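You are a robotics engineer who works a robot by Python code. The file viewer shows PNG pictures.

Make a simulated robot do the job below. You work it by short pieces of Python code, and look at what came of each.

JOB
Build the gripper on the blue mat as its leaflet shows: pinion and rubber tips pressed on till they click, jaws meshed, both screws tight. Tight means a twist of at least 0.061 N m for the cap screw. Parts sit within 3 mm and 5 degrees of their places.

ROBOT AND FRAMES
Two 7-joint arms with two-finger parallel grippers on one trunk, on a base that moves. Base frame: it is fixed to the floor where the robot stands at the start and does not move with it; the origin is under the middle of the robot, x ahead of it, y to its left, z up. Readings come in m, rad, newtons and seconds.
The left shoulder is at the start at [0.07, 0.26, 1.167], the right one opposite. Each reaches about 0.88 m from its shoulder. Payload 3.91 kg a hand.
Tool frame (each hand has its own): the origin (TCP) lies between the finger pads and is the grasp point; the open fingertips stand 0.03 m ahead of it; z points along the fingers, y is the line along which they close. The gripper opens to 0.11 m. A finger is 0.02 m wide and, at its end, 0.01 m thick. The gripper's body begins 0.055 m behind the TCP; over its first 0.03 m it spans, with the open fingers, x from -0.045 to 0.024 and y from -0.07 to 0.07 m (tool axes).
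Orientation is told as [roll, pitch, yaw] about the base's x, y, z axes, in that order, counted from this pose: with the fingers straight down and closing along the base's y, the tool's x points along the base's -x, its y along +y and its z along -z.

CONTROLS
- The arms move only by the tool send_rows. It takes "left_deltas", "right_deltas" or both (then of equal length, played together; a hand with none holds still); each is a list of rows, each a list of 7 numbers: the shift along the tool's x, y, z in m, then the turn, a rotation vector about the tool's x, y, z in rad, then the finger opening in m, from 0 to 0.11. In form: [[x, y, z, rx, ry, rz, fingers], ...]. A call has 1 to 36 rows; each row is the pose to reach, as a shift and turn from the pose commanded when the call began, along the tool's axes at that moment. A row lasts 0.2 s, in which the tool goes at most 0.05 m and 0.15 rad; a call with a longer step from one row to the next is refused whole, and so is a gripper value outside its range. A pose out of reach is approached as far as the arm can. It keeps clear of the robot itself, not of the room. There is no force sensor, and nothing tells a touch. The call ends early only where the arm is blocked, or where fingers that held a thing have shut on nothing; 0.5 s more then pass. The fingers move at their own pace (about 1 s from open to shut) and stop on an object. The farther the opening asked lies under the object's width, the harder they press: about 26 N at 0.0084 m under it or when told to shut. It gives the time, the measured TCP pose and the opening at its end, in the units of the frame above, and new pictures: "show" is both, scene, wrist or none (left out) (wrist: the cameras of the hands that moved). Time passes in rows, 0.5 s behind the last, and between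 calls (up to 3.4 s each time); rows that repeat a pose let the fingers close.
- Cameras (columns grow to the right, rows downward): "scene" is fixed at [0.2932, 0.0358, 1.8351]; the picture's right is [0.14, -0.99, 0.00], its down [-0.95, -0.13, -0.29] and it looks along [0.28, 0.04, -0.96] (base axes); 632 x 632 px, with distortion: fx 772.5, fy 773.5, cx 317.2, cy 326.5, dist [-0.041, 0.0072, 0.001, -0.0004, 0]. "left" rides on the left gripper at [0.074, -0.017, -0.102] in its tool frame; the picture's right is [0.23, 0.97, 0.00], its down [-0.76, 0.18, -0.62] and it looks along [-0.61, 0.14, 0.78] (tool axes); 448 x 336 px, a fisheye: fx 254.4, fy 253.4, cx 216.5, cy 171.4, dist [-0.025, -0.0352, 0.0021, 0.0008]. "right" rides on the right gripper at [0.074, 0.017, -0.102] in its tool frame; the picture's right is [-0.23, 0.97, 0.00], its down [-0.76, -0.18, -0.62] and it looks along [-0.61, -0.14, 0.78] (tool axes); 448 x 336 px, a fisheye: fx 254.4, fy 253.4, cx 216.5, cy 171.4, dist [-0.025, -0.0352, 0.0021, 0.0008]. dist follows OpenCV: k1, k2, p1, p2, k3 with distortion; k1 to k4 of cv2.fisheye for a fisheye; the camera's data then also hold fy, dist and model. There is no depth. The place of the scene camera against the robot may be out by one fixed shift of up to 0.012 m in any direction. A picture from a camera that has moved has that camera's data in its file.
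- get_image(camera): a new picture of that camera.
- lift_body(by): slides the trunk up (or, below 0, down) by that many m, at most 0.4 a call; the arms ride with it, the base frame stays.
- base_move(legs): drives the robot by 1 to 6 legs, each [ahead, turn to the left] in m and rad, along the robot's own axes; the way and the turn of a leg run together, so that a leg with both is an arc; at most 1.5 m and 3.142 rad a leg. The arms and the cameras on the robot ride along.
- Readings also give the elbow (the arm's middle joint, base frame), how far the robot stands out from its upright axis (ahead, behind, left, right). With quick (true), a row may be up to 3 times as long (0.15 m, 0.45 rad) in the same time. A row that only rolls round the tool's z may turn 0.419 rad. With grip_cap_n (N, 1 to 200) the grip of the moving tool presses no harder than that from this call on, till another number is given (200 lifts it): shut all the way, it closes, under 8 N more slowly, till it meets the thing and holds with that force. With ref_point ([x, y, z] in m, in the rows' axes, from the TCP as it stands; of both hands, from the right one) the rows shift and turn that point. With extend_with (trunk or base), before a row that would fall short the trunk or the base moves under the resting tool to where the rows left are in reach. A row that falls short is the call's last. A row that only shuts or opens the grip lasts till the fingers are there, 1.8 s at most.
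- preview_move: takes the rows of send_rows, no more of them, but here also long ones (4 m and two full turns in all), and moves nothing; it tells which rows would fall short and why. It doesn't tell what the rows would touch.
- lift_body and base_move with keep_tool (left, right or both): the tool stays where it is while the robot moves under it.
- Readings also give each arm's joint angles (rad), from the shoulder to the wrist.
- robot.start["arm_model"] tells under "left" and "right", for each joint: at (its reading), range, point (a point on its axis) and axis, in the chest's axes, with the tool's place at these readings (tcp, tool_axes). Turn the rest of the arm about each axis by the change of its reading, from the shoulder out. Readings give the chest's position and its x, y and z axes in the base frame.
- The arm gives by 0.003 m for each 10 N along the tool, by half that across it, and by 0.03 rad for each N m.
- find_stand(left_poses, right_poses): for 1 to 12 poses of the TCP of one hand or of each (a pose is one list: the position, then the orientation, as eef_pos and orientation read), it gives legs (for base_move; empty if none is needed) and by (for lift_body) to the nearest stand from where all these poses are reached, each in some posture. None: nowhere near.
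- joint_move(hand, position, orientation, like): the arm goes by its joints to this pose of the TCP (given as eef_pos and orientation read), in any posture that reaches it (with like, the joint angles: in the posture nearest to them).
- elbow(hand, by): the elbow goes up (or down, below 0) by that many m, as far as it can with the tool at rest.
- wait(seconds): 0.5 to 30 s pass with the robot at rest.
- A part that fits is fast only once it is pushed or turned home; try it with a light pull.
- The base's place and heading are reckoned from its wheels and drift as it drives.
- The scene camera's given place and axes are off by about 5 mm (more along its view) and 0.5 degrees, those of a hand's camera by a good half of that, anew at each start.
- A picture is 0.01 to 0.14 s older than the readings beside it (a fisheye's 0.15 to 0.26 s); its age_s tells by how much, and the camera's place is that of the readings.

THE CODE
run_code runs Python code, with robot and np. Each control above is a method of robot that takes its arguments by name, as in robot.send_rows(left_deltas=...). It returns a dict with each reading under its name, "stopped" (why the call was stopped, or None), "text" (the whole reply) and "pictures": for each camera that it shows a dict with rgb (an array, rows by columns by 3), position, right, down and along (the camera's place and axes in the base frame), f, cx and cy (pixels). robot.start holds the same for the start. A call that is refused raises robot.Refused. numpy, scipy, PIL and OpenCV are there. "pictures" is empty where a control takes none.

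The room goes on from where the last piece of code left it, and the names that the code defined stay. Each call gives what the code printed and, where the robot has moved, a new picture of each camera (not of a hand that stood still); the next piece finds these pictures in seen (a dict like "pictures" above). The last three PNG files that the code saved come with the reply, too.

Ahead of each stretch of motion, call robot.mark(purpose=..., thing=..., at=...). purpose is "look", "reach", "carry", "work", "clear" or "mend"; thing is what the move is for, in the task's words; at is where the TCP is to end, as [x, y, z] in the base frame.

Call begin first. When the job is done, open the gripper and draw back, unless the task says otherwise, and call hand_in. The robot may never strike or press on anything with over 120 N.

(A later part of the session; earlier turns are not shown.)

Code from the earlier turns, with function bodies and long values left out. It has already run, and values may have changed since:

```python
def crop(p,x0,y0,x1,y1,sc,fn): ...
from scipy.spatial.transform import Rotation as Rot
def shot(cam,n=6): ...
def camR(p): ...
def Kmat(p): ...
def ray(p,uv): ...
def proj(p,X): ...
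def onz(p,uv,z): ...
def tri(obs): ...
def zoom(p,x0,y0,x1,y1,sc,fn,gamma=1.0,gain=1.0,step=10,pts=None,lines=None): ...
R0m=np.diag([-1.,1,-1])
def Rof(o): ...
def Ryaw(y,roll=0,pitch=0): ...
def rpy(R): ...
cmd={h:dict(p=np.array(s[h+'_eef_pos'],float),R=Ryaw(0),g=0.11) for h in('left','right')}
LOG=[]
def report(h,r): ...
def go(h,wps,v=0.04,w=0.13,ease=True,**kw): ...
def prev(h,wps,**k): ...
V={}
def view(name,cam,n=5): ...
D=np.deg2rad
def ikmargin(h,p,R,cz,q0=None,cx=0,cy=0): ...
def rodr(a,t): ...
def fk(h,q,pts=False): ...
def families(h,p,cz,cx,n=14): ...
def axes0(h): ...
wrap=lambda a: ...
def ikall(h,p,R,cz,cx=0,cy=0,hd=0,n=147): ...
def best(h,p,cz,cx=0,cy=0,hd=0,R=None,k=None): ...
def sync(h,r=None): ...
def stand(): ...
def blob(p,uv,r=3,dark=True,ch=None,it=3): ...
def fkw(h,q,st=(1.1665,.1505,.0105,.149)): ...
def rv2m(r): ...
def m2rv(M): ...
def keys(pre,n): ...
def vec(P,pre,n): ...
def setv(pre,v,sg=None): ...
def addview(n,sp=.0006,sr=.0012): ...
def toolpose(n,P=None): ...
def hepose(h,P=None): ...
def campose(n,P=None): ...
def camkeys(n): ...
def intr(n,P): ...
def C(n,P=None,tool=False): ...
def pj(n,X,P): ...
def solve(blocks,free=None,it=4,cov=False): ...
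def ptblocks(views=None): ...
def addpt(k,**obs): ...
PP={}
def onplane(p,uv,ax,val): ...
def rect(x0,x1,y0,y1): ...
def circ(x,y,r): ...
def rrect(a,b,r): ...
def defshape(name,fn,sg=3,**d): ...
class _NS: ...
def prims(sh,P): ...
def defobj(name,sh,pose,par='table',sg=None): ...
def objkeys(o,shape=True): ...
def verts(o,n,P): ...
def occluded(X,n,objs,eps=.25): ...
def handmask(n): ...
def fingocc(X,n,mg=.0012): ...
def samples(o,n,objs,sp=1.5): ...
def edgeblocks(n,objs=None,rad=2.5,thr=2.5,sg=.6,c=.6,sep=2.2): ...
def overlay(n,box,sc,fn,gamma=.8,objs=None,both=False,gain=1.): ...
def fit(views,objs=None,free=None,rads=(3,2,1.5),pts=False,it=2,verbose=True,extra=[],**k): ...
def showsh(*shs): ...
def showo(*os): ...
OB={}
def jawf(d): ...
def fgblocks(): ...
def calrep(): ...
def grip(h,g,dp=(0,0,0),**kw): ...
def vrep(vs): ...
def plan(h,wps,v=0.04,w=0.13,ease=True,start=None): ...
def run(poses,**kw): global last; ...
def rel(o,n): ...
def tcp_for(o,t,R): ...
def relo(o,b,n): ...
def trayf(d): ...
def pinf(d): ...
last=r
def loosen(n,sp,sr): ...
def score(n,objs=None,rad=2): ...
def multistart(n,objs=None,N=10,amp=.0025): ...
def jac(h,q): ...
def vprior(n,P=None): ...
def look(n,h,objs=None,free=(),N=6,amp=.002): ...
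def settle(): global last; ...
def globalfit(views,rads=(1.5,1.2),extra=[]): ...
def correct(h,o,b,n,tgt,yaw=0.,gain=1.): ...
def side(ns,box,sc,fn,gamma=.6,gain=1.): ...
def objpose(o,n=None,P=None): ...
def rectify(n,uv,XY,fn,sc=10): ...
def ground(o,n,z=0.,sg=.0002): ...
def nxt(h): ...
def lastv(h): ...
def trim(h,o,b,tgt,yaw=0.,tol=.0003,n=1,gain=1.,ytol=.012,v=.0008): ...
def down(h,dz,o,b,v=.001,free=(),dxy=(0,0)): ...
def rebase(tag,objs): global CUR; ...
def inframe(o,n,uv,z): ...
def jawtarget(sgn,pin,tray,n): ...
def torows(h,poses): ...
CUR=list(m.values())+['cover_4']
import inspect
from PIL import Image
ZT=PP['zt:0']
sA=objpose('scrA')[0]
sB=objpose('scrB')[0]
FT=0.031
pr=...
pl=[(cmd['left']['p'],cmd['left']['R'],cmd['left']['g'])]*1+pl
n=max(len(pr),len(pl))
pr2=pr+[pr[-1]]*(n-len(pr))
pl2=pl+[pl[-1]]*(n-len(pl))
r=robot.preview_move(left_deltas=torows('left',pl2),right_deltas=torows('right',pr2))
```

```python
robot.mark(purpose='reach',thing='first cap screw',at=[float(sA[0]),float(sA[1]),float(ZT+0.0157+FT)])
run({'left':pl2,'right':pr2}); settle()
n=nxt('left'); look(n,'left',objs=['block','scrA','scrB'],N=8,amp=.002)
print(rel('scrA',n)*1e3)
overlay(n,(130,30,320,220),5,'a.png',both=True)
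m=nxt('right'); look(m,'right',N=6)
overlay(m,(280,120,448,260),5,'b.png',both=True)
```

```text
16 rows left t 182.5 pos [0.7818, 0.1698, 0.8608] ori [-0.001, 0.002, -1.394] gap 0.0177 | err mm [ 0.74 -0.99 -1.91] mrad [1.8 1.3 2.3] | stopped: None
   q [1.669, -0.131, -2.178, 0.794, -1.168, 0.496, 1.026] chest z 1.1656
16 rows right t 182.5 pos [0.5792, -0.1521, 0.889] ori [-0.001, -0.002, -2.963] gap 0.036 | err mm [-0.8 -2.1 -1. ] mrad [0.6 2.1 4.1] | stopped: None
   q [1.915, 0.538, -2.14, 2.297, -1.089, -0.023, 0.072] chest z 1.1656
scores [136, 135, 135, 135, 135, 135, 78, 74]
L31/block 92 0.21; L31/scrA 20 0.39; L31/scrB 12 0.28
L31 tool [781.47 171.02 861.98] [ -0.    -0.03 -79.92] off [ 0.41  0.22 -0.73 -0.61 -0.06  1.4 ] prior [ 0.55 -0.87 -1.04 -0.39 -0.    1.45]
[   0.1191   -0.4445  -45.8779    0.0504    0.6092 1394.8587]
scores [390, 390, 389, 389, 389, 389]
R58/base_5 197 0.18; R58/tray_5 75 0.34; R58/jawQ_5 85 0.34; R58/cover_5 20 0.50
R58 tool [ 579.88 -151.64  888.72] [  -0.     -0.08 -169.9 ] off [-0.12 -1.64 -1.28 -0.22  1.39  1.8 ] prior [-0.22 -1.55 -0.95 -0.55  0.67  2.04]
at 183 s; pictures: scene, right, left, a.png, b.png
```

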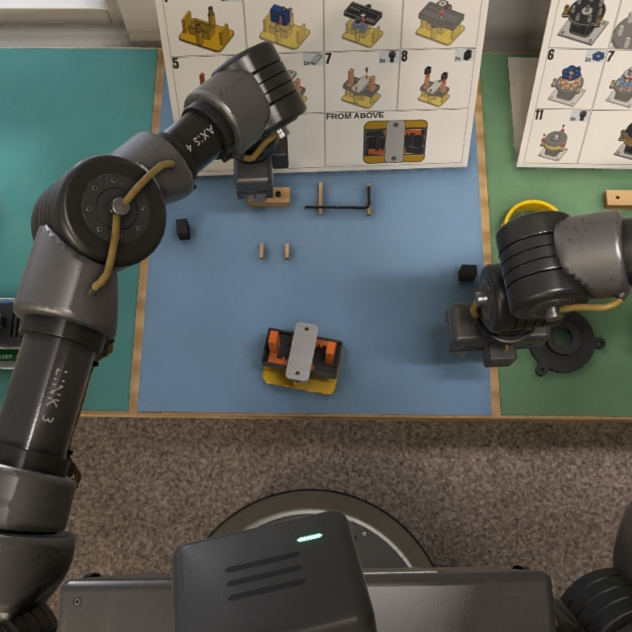

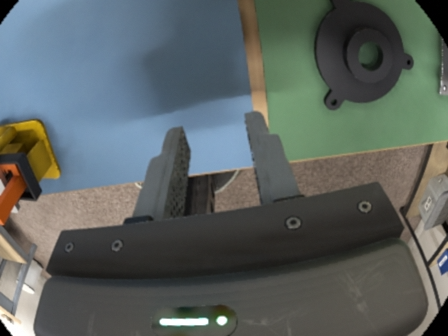

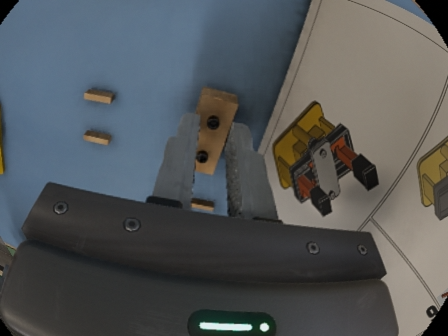

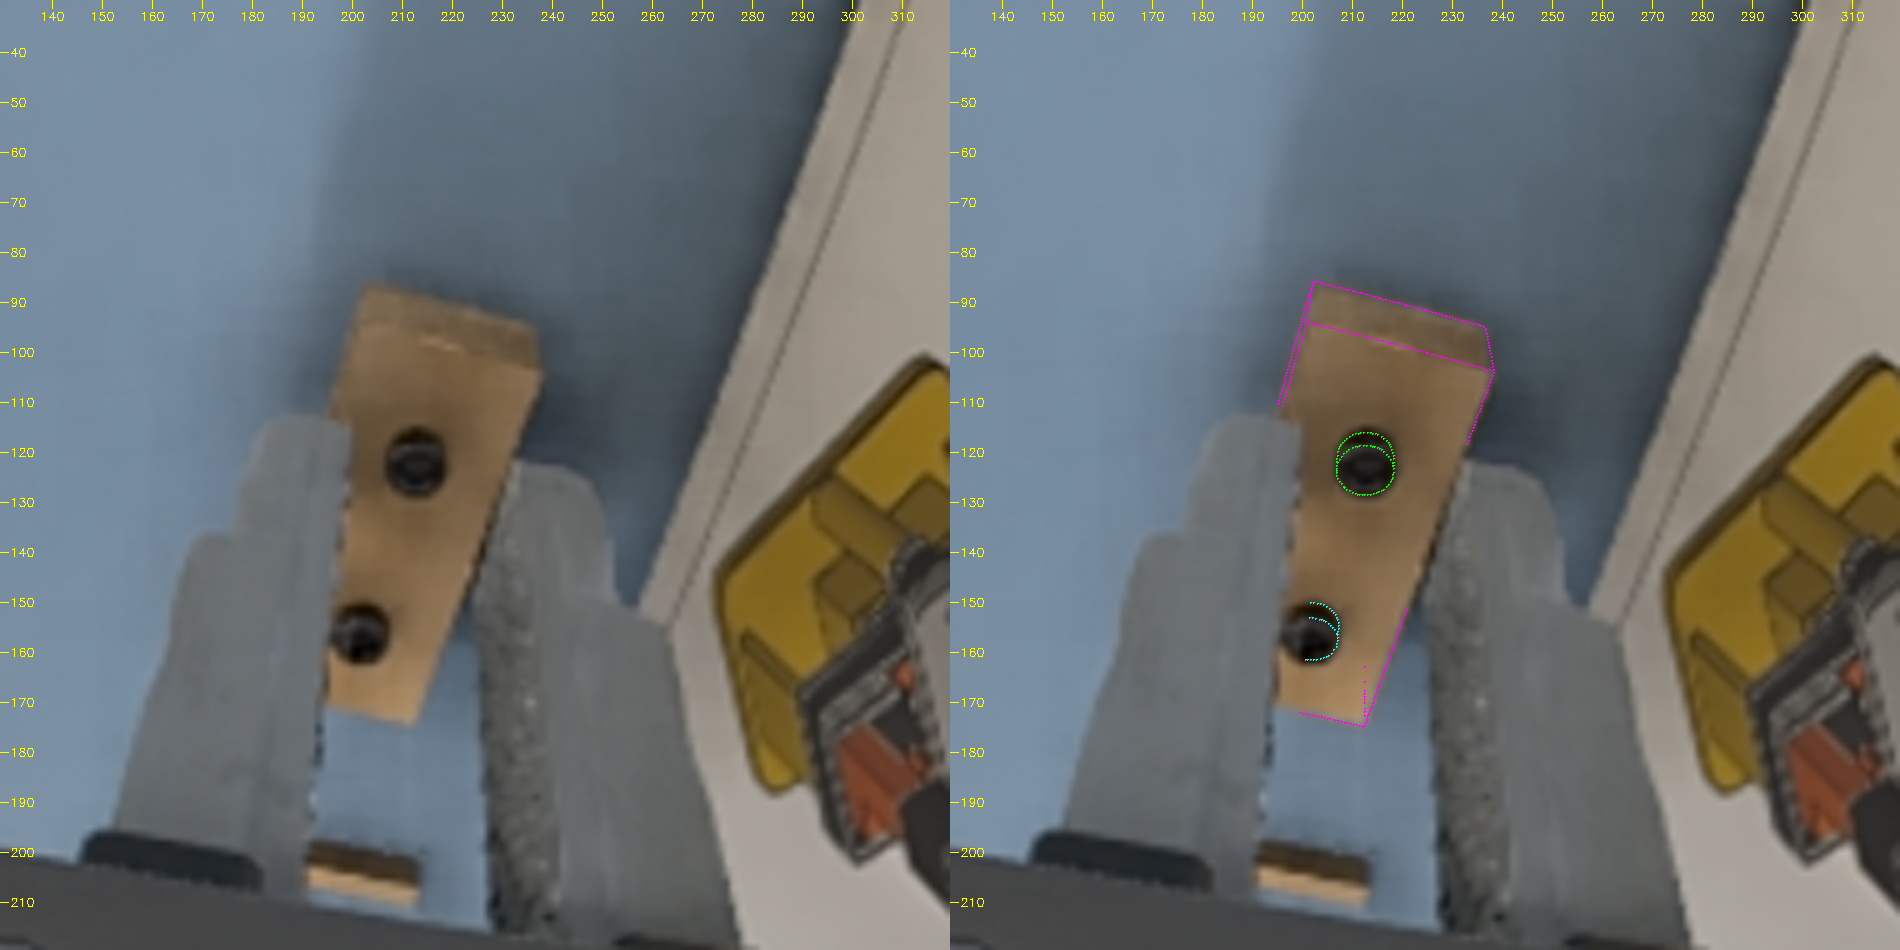

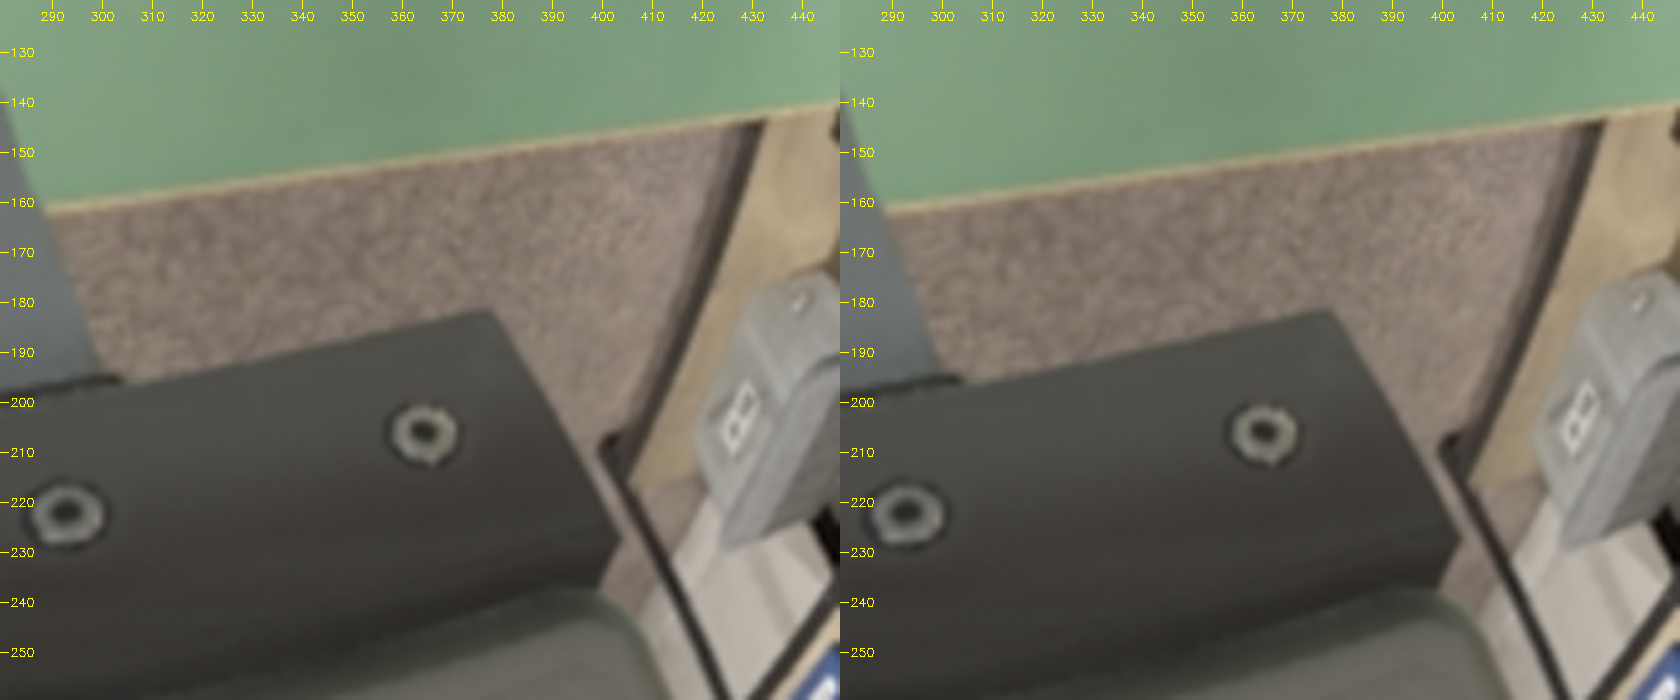

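```python
t,R=toolpose('L31'); d=sA-t
go('left',[(cmd['left']['p']+[d[0],d[1],-0.0153],None,0.0135)],v=.005); settle()
n=nxt('left'); look(n,'left',objs=['block','scrA'],N=4,amp=.001)
print(rel('scrA',n)*1e3)
overlay(n,(170,70,260,160),9,'a.png',both=True)
```

```text
7 rows left t 185.0 pos [0.78, 0.1706, 0.8494] ori [0.001, 0.0, -1.395] gap 0.0149 | err mm [-0.64  0.03  1.99] mrad [ 0.2 -1.   1.3] | stopped: None
   q [1.642, -0.133, -2.183, 0.784, -1.152, 0.482, 1.023] chest z 1.1657
scores [114, 110, 109, 107]
L32/block 88 0.21; L32/scrA 25 0.54
L32 tool [781.05 171.83 848.71] [  0.01   0.   -79.81] off [ 0.41  1.26  1.3   0.05 -0.09  3.23] prior [ 0.1   0.5   0.93 -0.01 -0.08  2.86]
[   1.0199   -0.1823  -32.6129   -0.1005   -0.028  1393.032 ]
at 186 s; pictures: scene, left, a.png
```

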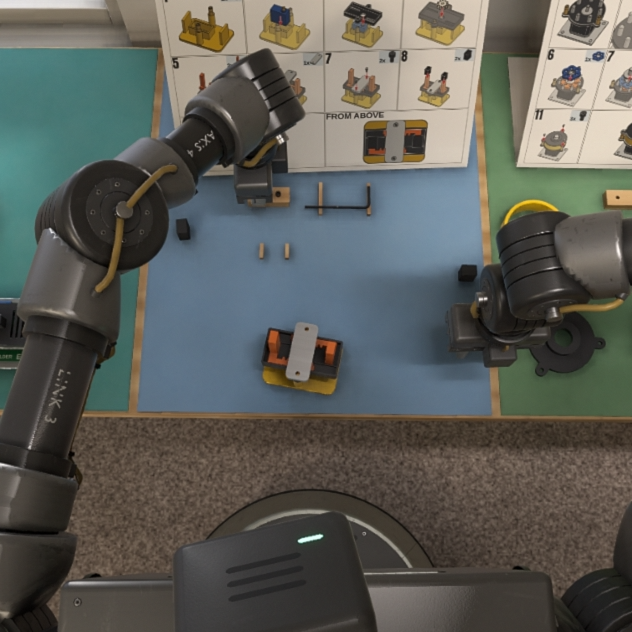

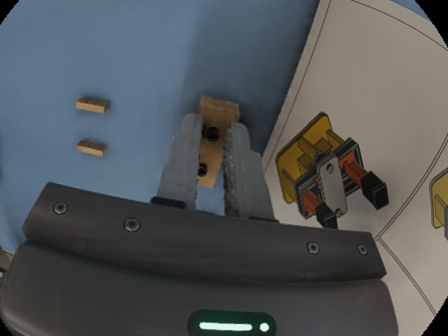

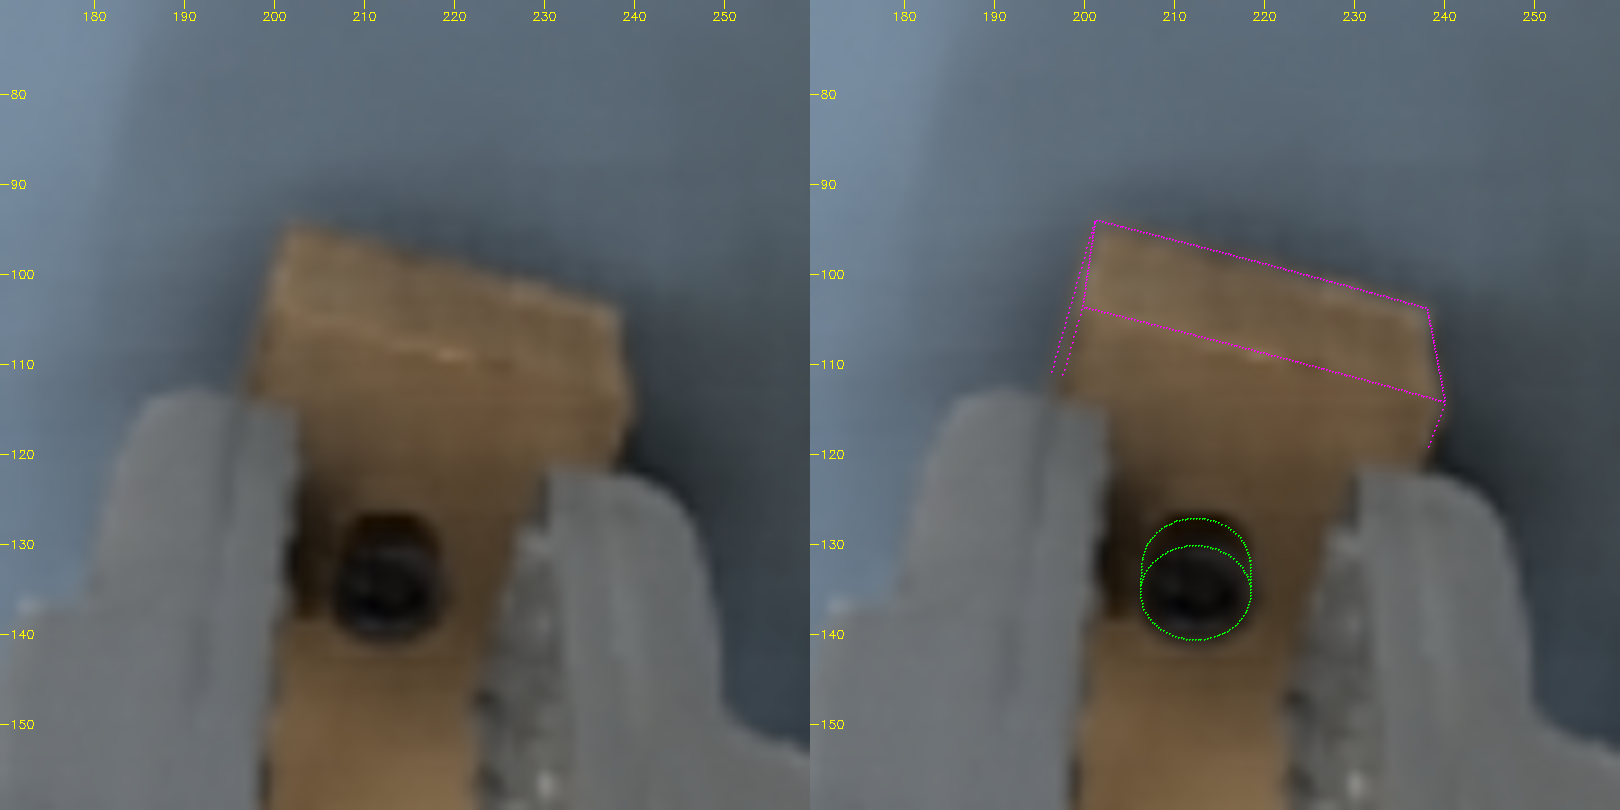

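```python
p=shot('left',15); V['L32']['f32']=p['f32']
o=[]
for n,b in(('L31',(195,105,230,140)),('L32',(195,117,230,152))):
    zoom(V[n],*b,22,'a.png',gamma=.55,gain=1.5,step=5); o.append(np.array(Image.open('a.png')))
Image.fromarray(np.hstack(o)).save('a.png')
o=[]
for n,b in(('L31',(185,140,220,175)),('L32',(185,152,220,187))):
    zoom(V[n],*b,22,'b.png',gamma=.55,gain=1.5,step=5); o.append(np.array(Image.open('b.png')))
Image.fromarray(np.hstack(o)).save('b.png')
print([ (n,np.round(proj(C(n),sA)[0]),np.round(np.linalg.norm(C(n)['position']-sA),3), np.round(np.rad2deg(np.arcsin((C(n)['position']-sA)[2]/np.linalg.norm(C(n)['position']-sA))))) for n in V if 'scrA' in V[n].get('objs',[])])
```

```text
[('S0', array([259., 194.]), np.float64(1.132), np.float64(63.0)), ('L0', array([ 79., 183.]), np.float64(0.524), np.float64(40.0)), ('L1', array([ 26., 118.]), np.float64(0.5), np.float64(42.0)), ('R1', array([456., 151.]), np.float64(0.668), np.float64(28.0)), ('R2', array([168., 233.]), np.float64(0.516), np.float64(36.0)), ('R7', array([38., 45.]), np.float64(0.28), np.float64(50.0)), ('R8', array([ -1., 118.]), np.float64(0.225), np.float64(36.0)), ('R10', array([  6., 111.]), np.float64(0.233), np.float64(38.0)), ('R18', array([ 99., 219.]), np.float64(0.502), np.float64(35.0)), ('L3', array([389.,   3.]), np.float64(0.191), np.float64(52.0)), ('L28', array([394.,  32.]), np.float64(0.329), np.float64(51.0)), ('R22', array([ 62., 189.]), np.float64(0.357), np.float64(36.0)), ('R33', array([ 69., 177.]), np.float64(0.37), np.float64(39.0)), ('R34', array([257., 198.]), np.float64(0.211), np.float64(44.0)), ('R35', array([256., 197.]), np.float64(0.211), np.float64(45.0)), ('R36', array([90., 47.]), np.float64(0.218), np.float64(61.0)), ('L31', array([213., 121.]),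 np.float64(0.165), np.float64(63.0)), ('L32', array([212., 132.]), np.float64(0.154), np.float64(60.0))]
at 186 s; pictures: a.png, b.png
```

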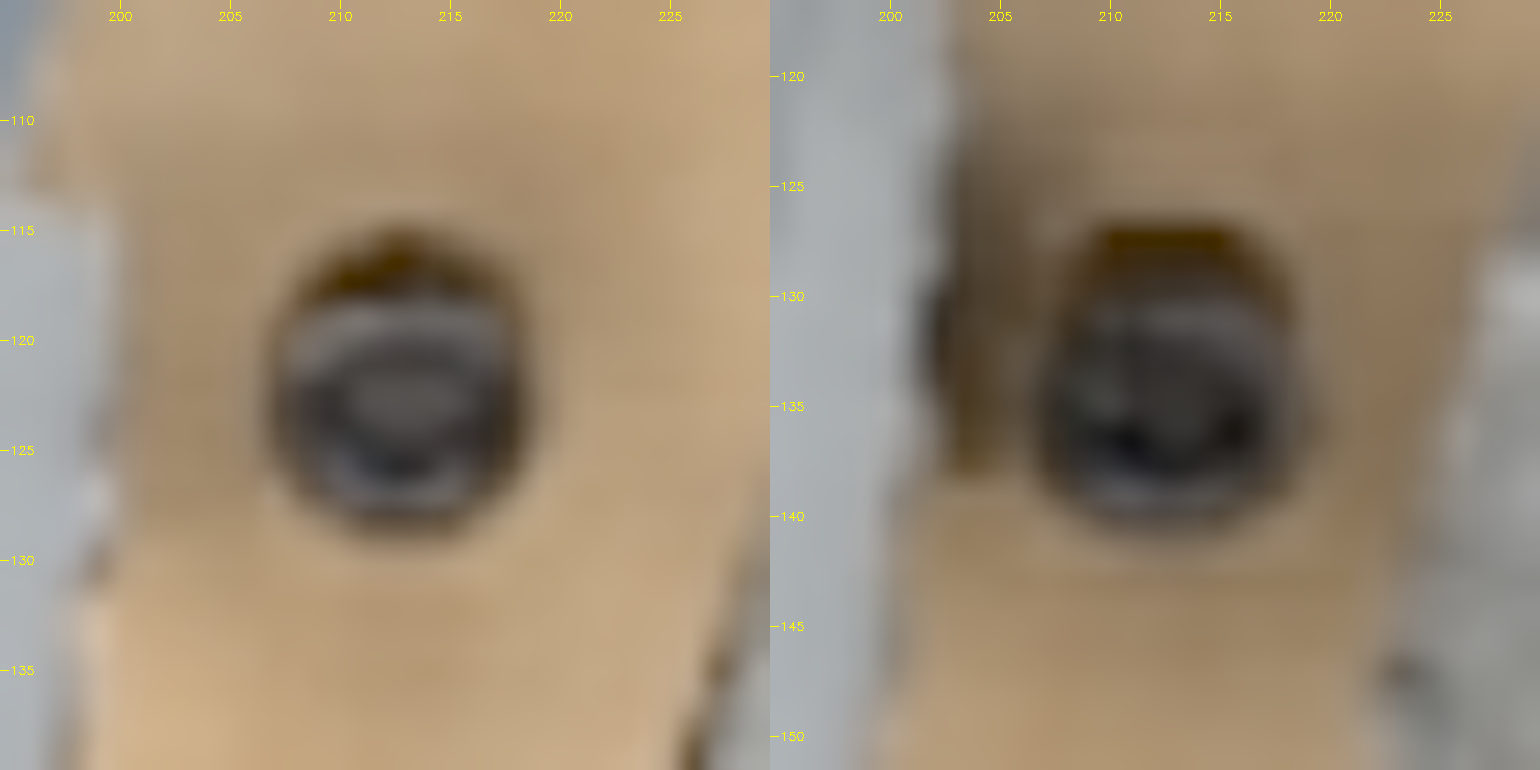

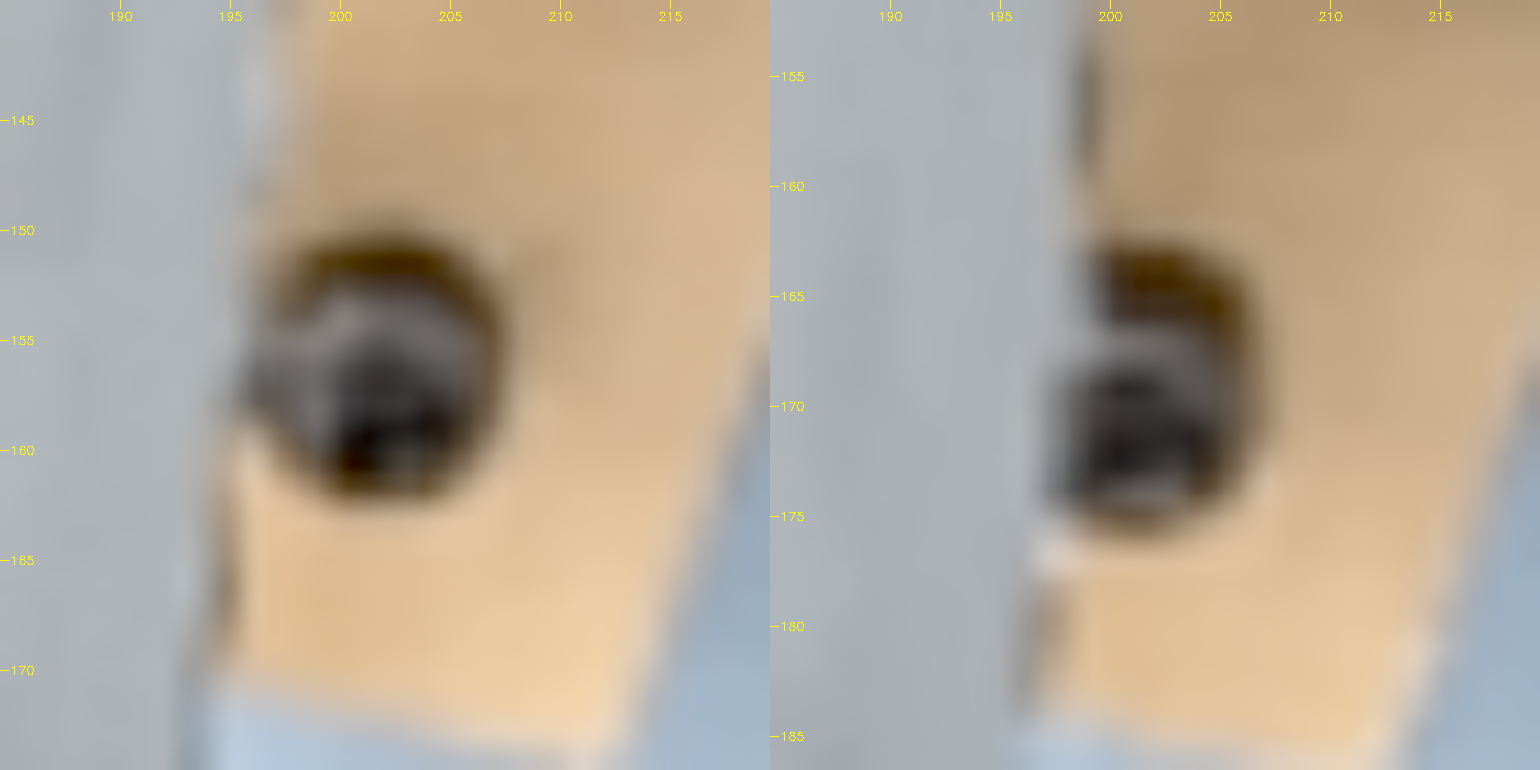

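```python
t,R=toolpose('L32'); d=sA-t
go('left',[(cmd['left']['p']+[d[0],d[1],-0.0017],None,None)],v=.0007,ease=False); settle()
n=nxt('left'); look(n,'left',objs=['block','scrA'],N=4,amp=.001)
print(rel('scrA',n)*1e3)
overlay(n,(170,70,260,160),9,'a.png',both=True)
```

```text
3 rows left t 186.2 pos [0.7799, 0.1706, 0.8494] ori [0.0, -0.003, -1.395] gap 0.0146 | err mm [-0.75  1.07  3.69] mrad [-3.  -0.5  1.3] | stopped: None
   q [1.642, -0.131, -2.182, 0.785, -1.152, 0.478, 1.025] chest z 1.1657
scores [104, 104, 103, 103]
L33/block 84 0.25; L33/scrA 23 0.31
L33 tool [781.08 171.68 848.55] [  0.1    0.05 -79.81] off [ 0.43  2.15  2.84  1.22 -1.5   3.32] prior [ 0.3   1.5   3.01  0.88 -1.67  3.54]
[   0.9031   -0.2305  -32.4543   -1.6945   -0.9352 1392.9431]
at 187 s; pictures: scene, a.png
```

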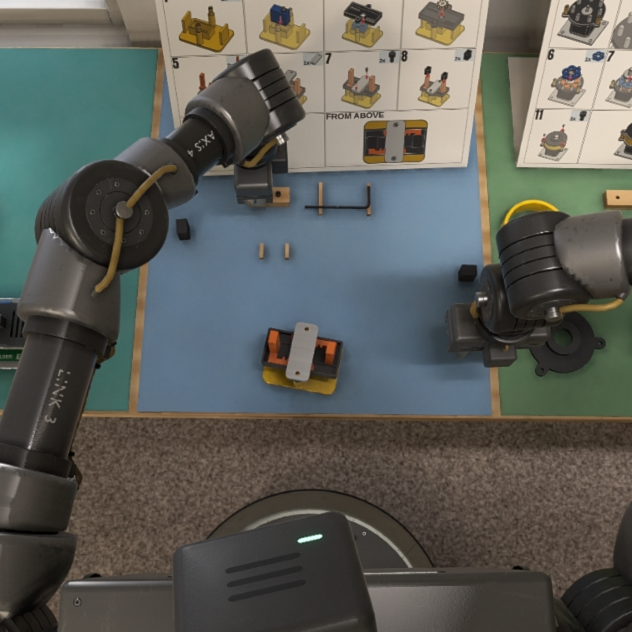

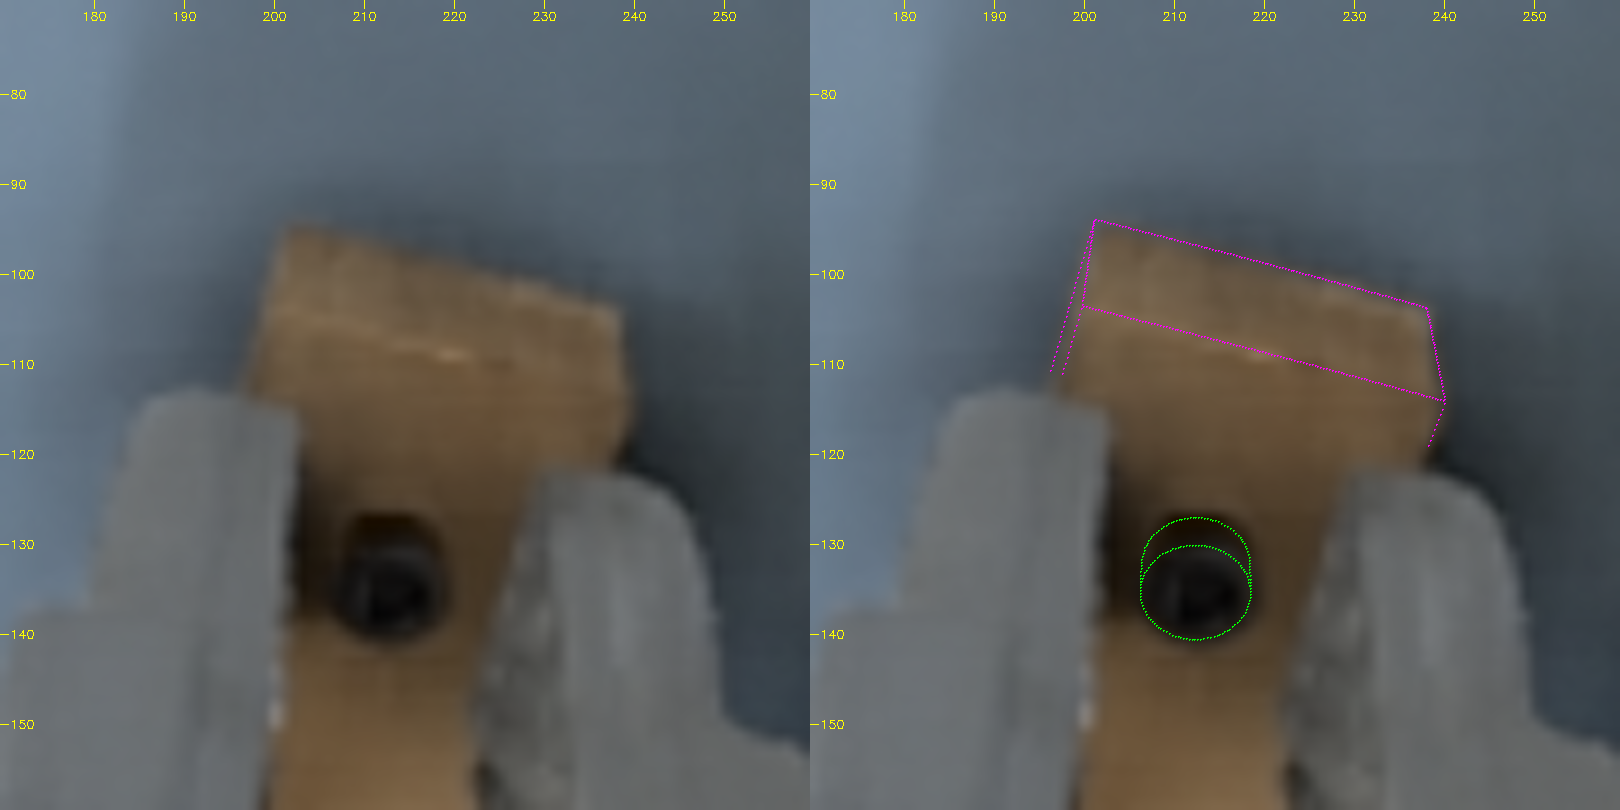

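```python
grip('left',0.0,dp=(0,0.0007,0.0028)); settle()
n=nxt('left'); look(n,'left',objs=['block'],N=4,amp=.001)
print(rel('scrA',n)*1e3)
overlay(n,(170,70,260,160),9,'a.png',both=True,objs=['block','scrA'],gamma=.6)
```

```text
2 rows left t 187.4 pos [0.7793, 0.1711, 0.8472] ori [0.0, -0.001, -1.395] gap 0.0072 | err mm [-1.35  0.87 -1.31] mrad [-1.  -0.2  1.3] | stopped: None
   q [1.644, -0.127, -2.178, 0.794, -1.154, 0.473, 1.026] chest z 1.1656
scores [68, 68, 68, 26]
L34/block 67 0.32
L34 tool [780.59 172.5  847.73] [  0.03   0.02 -79.84] off [-0.06  2.27 -0.78  0.41 -0.51  2.87] prior [-0.66  1.16 -0.9   0.78 -0.42  2.9 ]
[   1.7744    0.1418  -31.628    -0.5743   -0.3173 1393.3962]
at 188 s; pictures: scene, left, a.png
```

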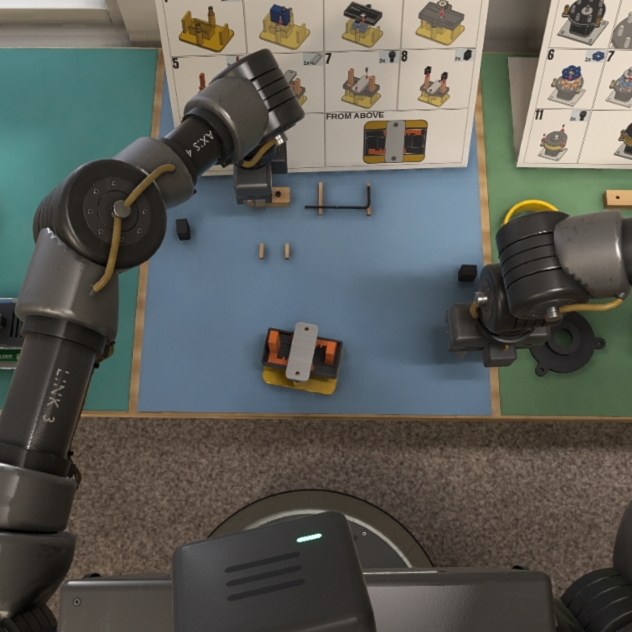

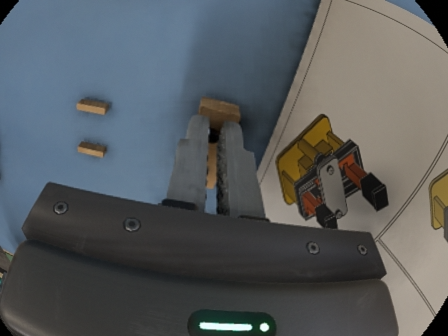

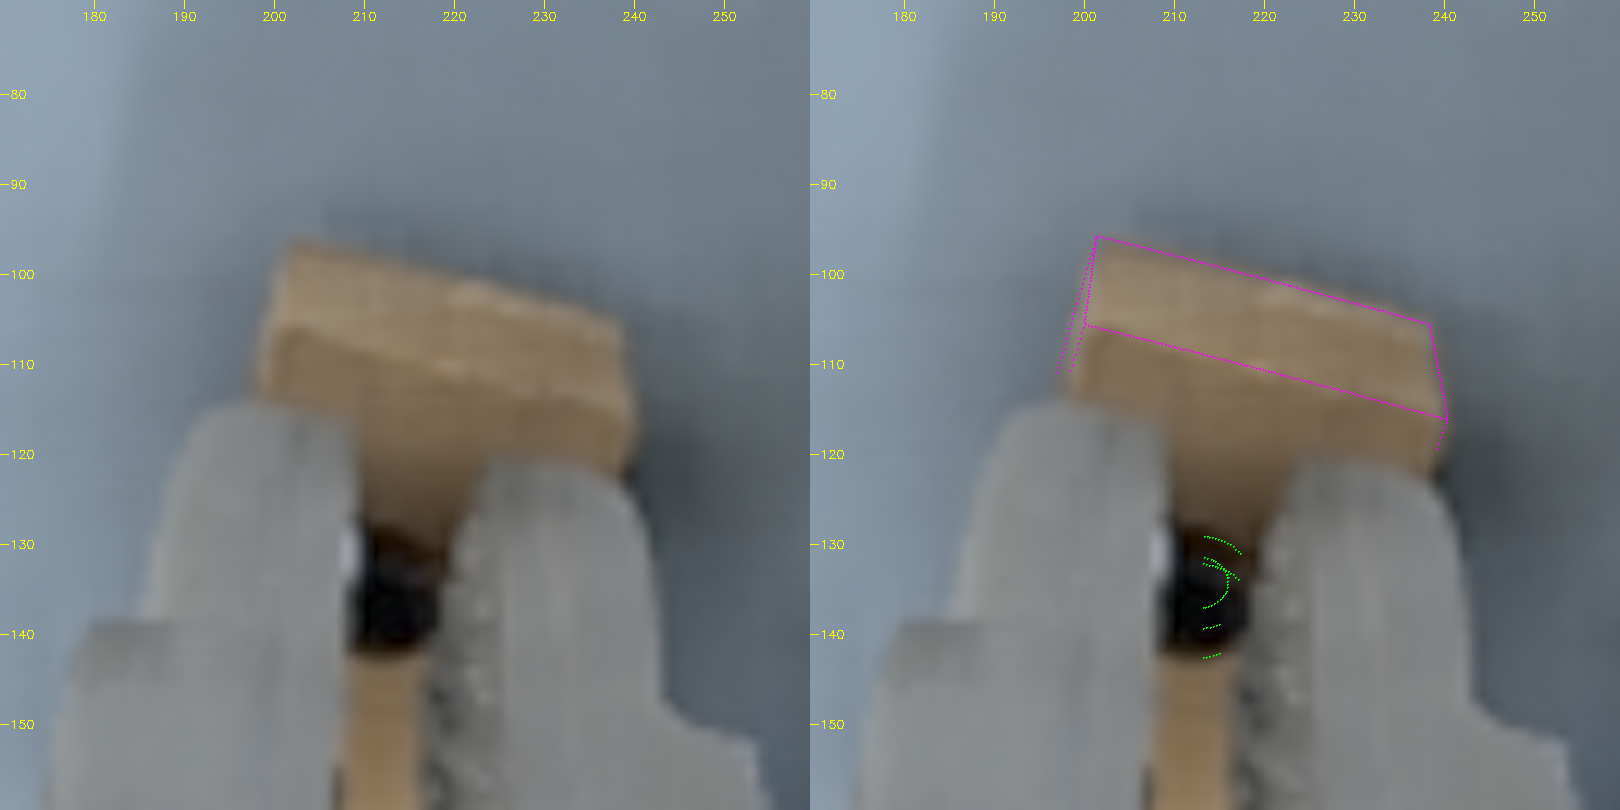

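```python
def hole(sg,b=None,z=None):
    t,R=objpose(CUR[4]); x=t+R@np.array([sg*0.03003,0,0.00617]); return x
print(hole(1),hole(-1))
robot.mark(purpose='carry',thing='first cap screw',at=[float(x) for x in hole(1)+[0,0,0.036]])
go('left',[(cmd['left']['p']+[0,0.0005,0.028],None,None)],v=.009); settle()
n=nxt('left'); look(n,'left',objs=['block'],N=4,amp=.001)
overlay(n,(170,70,260,160),9,'a.png',both=True,objs=['block'],gamma=.6)
m=nxt('right'); view(m,'right',9); addview(m); uv=proj(C(m),cmd['left']['p']-[0,0,.035])[0]; print(uv)
p=shot('scene',9); uv=proj(p,cmd['left']['p']-[0,0,.035])[0]; zoom(p,uv[0]-35,uv[1]-30,uv[0]+35,uv[1]+30,12,'b.png',gamma=.7)
```

```text
[0.5764 0.0725 0.863 ] [0.5165 0.0762 0.8628]
7 rows left t 189.4 pos [0.7781, 0.1703, 0.8749] ori [0.0, -0.001, -1.396] gap 0.0071 | err mm [-2.55 -0.43 -1.61] mrad [-1.  -0.2  0.3] | stopped: None
   q [1.696, -0.113, -2.147, 0.836, -1.192, 0.48, 1.031] chest z 1.1656
scores [82, 82, 82, 57]
L35/block 68 0.19
L35 tool [779.51 171.45 876.42] [  0.05   0.04 -79.81] off [-1.14  0.72 -0.09  0.92 -0.78  3.24] prior [-1.88  0.27 -0.66  0.66 -0.6   3.47]
[-51.649   27.9471]
at 190 s; pictures: scene, left, a.png, b.png
```

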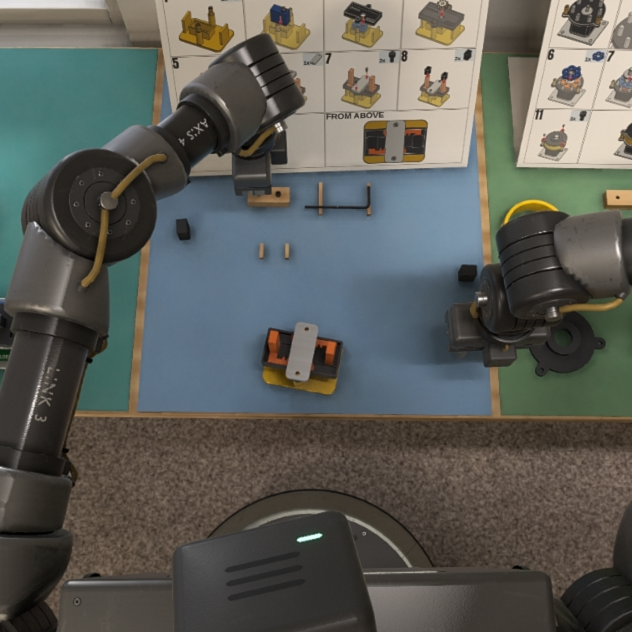

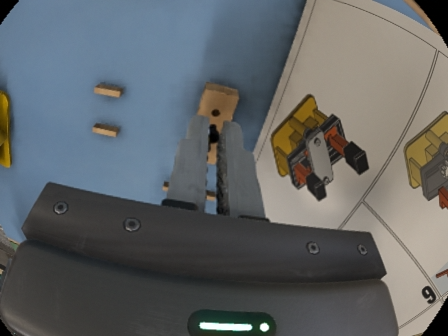

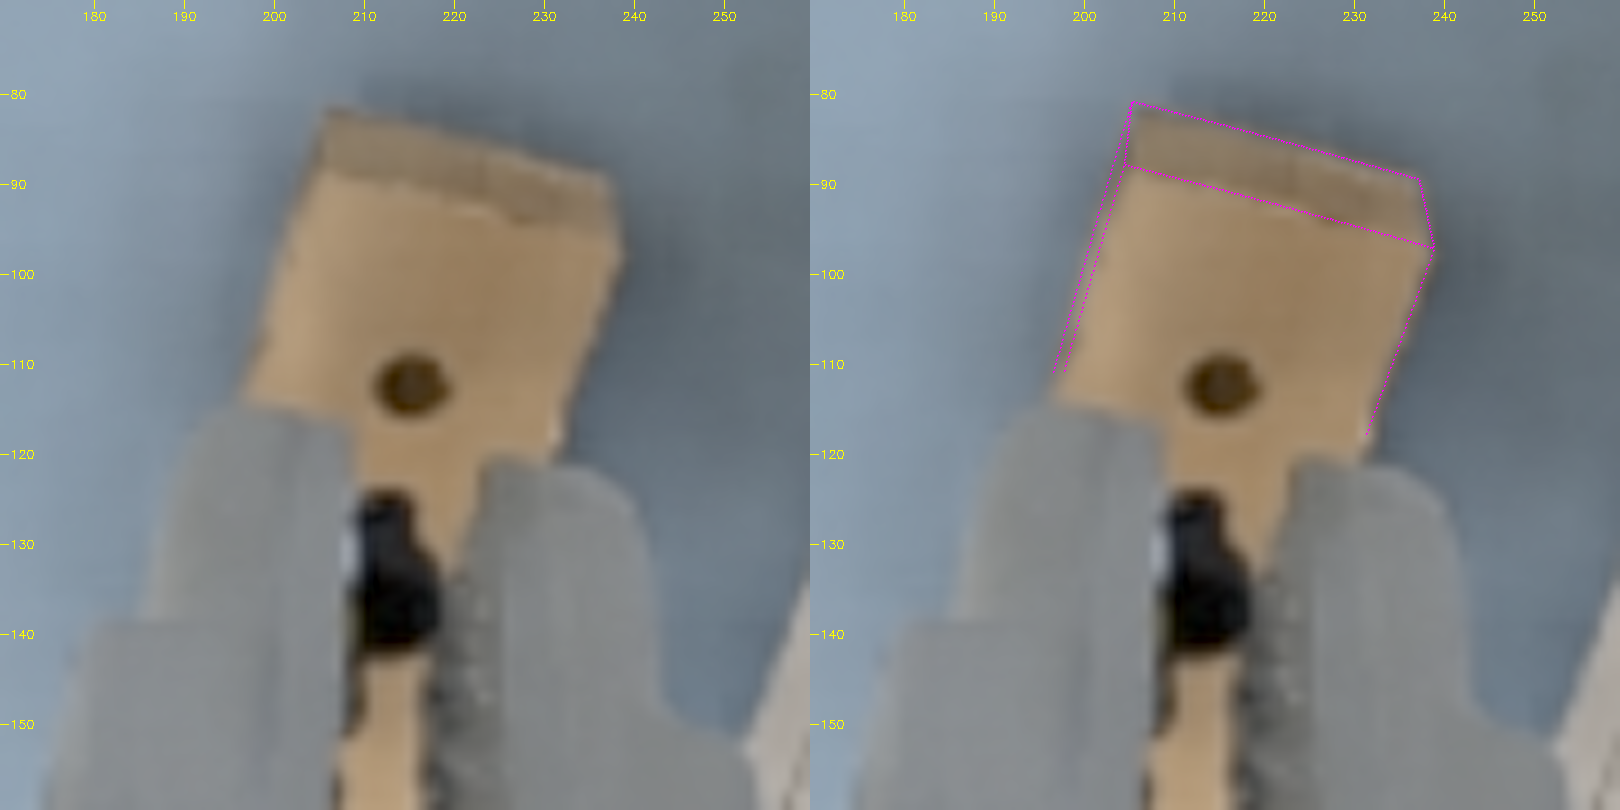

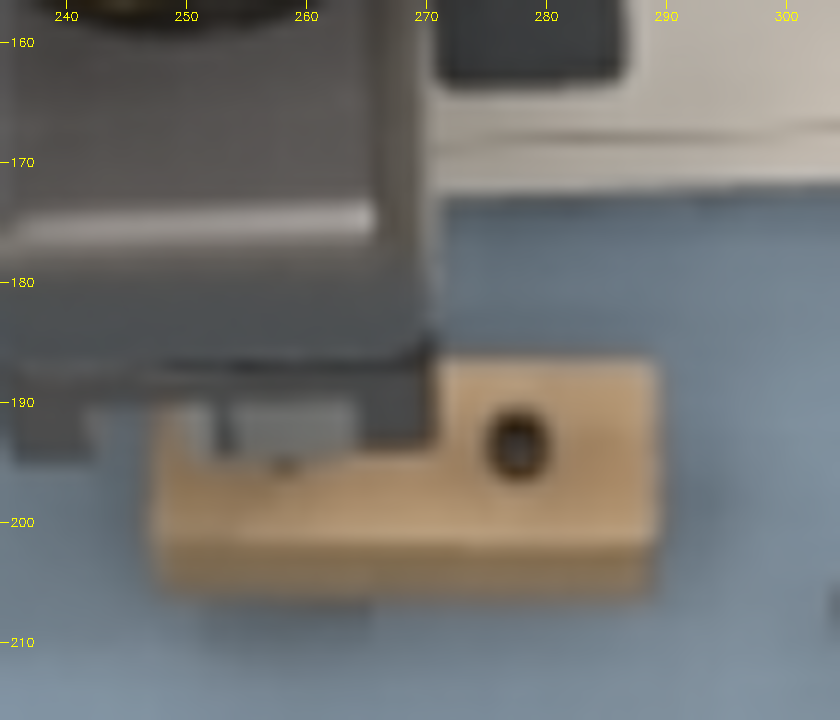

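```python
def ring(c,R,r,n=40):
    a=np.linspace(0,2*np.pi,n); return c+(R[:,:2]@np.array([np.cos(a),np.sin(a)])*r).T
def handpt(n,x):
    a,B=toolpose(n); B=B@R0m; return a+B@np.array(x),B
def screwlines(n,x,L):
    c,B=handpt(n,x); return [ring(c,B,.0035),ring(c+B[:,2]*.004,B,.0035),(ring(c-B[:,2]*L,B,.002),(255,0,255))]
V['L35']['f32']=shot('left',15)['f32']
o=[]
for L in(.008,.010):
    c=C('L35'); c['f32']=V['L35']['f32']
    zoom(c,196,104,232,148,20,'a.png',gamma=.6,gain=1.3,step=5,lines=screwlines('L35',[.0015,.0002,-.0319],L)); o.append(np.array(Image.open('a.png')))
Image.fromarray(np.hstack(o)).save('a.png')
print(onz(C('L35'),(215.3,112.4),ZT+.01542), sA)
# candidate side views for the right camera
def camat(h,p,R):
    c=dict(C('R58' if h=='right' else 'L35')); t,B=toolpose('R58' if h=='right' else 'L35'); M=R@B.T
    c['position']=np.array(p)+M@(np.array(c['position'])-t)
    for k in('right','down','along'): c[k]=M@np.array(c[k])
    return c
for yaw in(190,170,150,130,110,90):
    c=camat('right',cmd['right']['p'],Ryaw(D(yaw))); print(yaw,np.round(proj(c,[hole(1),hole(1)+[0,0,.02],hole(-1),hole(-1)+[0,0,.02]])).ravel(),np.round(np.linalg.norm(c['position']-hole(1)),3))
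```

```text
[0.7811 0.1712 0.8157] [0.7811 0.1708 0.8161]
190 [-14. 162. -23. 175.   9. 206.   2. 219.] 0.273
170 [ 25. 218.  18. 231.  59. 251.  54. 265.] 0.293
150 [ 77. 258.  72. 272. 117. 281. 114. 294.] 0.31
130 [135. 283. 133. 297. 180. 295. 179. 309.] 0.321
110 [197. 294. 196. 308. 244. 296. 244. 310.] 0.326
90 [259. 291. 261. 305. 307. 284. 309. 297.] 0.324
at 190 s; pictures: a.png
```

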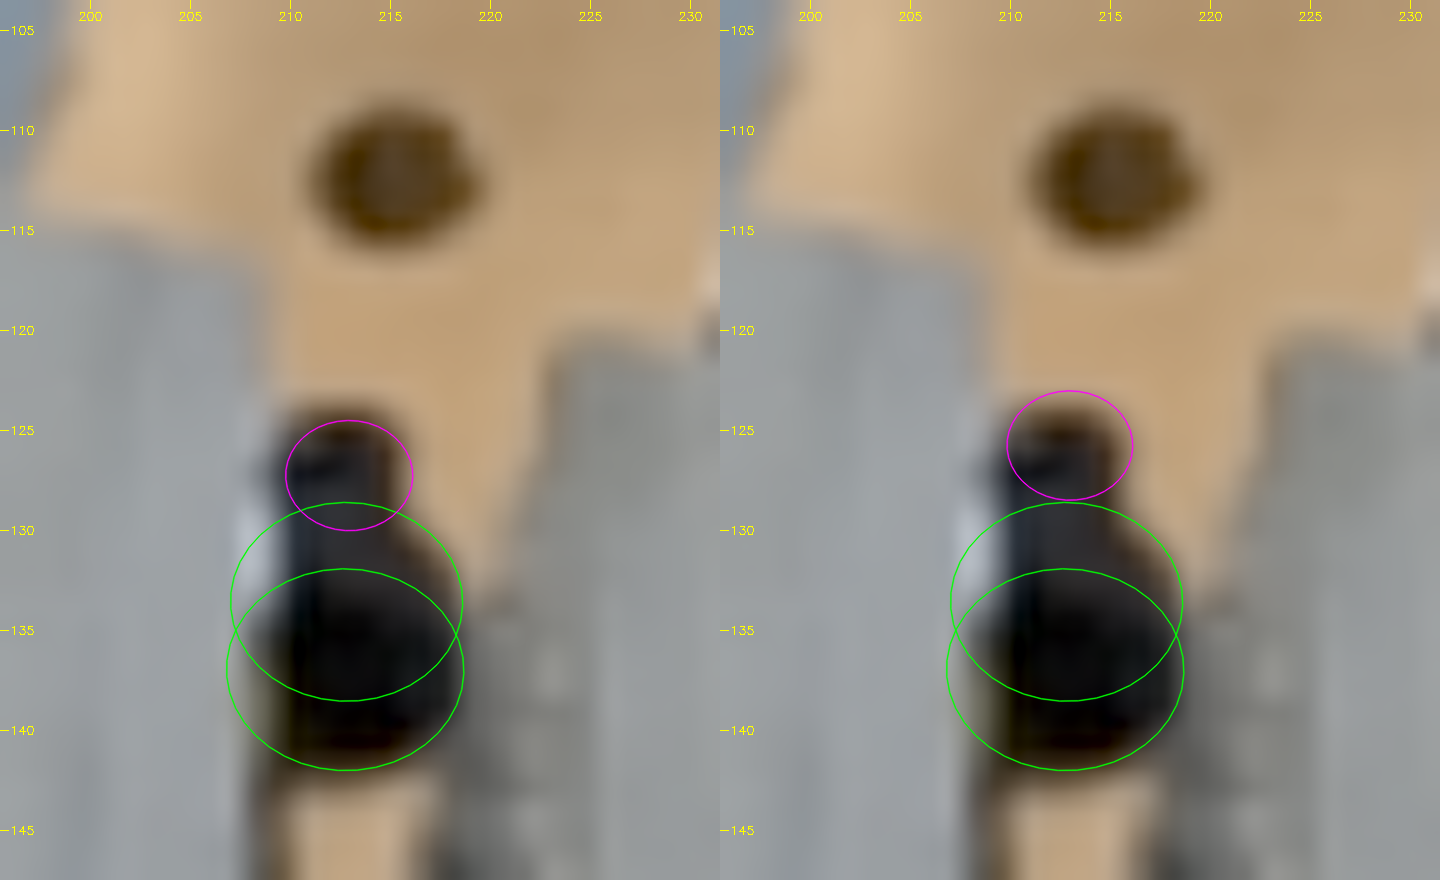

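```python
defobj('hA','screw',[.0018,0.,-.0319,0,0,0],'left',[.0005]*3+[.01,.01,1e-5])
Y0=D(322); H=hole(1); Rz=rodr([0,0,1],Y0); pt=H-Rz@np.array([.0018,0,-.0419])
print(pt)
pl=plan('left',[((0.74,0.15,0.915),Ryaw(D(288)),None),((pt[0]+.02,pt[1]+.008,pt[2]+.022),Ryaw(Y0),None),(pt+[0,0,.012],None,None),(pt+[0,0,.005],None,None)],v=.035)
r=robot.preview_move(left_deltas=torows('left',pl)); print(r['text'][:300])
run({'left':pl}); settle()
n=nxt('left'); look(n,'left',N=6)
print(relo('hA',CUR[4],n)*1e3)
overlay(n,(140,50,290,200),6,'a.png',both=True,gamma=.7)
```

```text
[0.575  0.0736 0.9049]
every row is in reach
11 rows left t 192.4 pos [0.5751, 0.0737, 0.9106] ori [-0.001, -0.002, -0.665] gap 0.0071 | err mm [0.09 0.11 0.73] mrad [-2.  -1.  -1.8] | stopped: None
   q [1.803, -0.009, -1.841, 1.852, -1.241, 0.147, 2.609] chest z 1.1659
scores [1063, 1063, 694, 617, 368, 349]
L36/base_5 171 0.31; L36/tray_5 276 0.31; L36/jawP_5 234 0.35; L36/jawQ_5 237 0.33; L36/cover_5 132 0.18
L36 tool [575.67  74.69 909.32] [ -0.21   0.03 -38.23] off [ 0.66  1.11 -0.55 -2.57  2.76 -4.09] prior [ 0.72  1.22  0.01 -2.94 -1.36 -1.68]
[  30.573     0.9145   20.6262    6.9155    5.3889 -604.5534]
at 193 s; pictures: scene, left, a.png
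```

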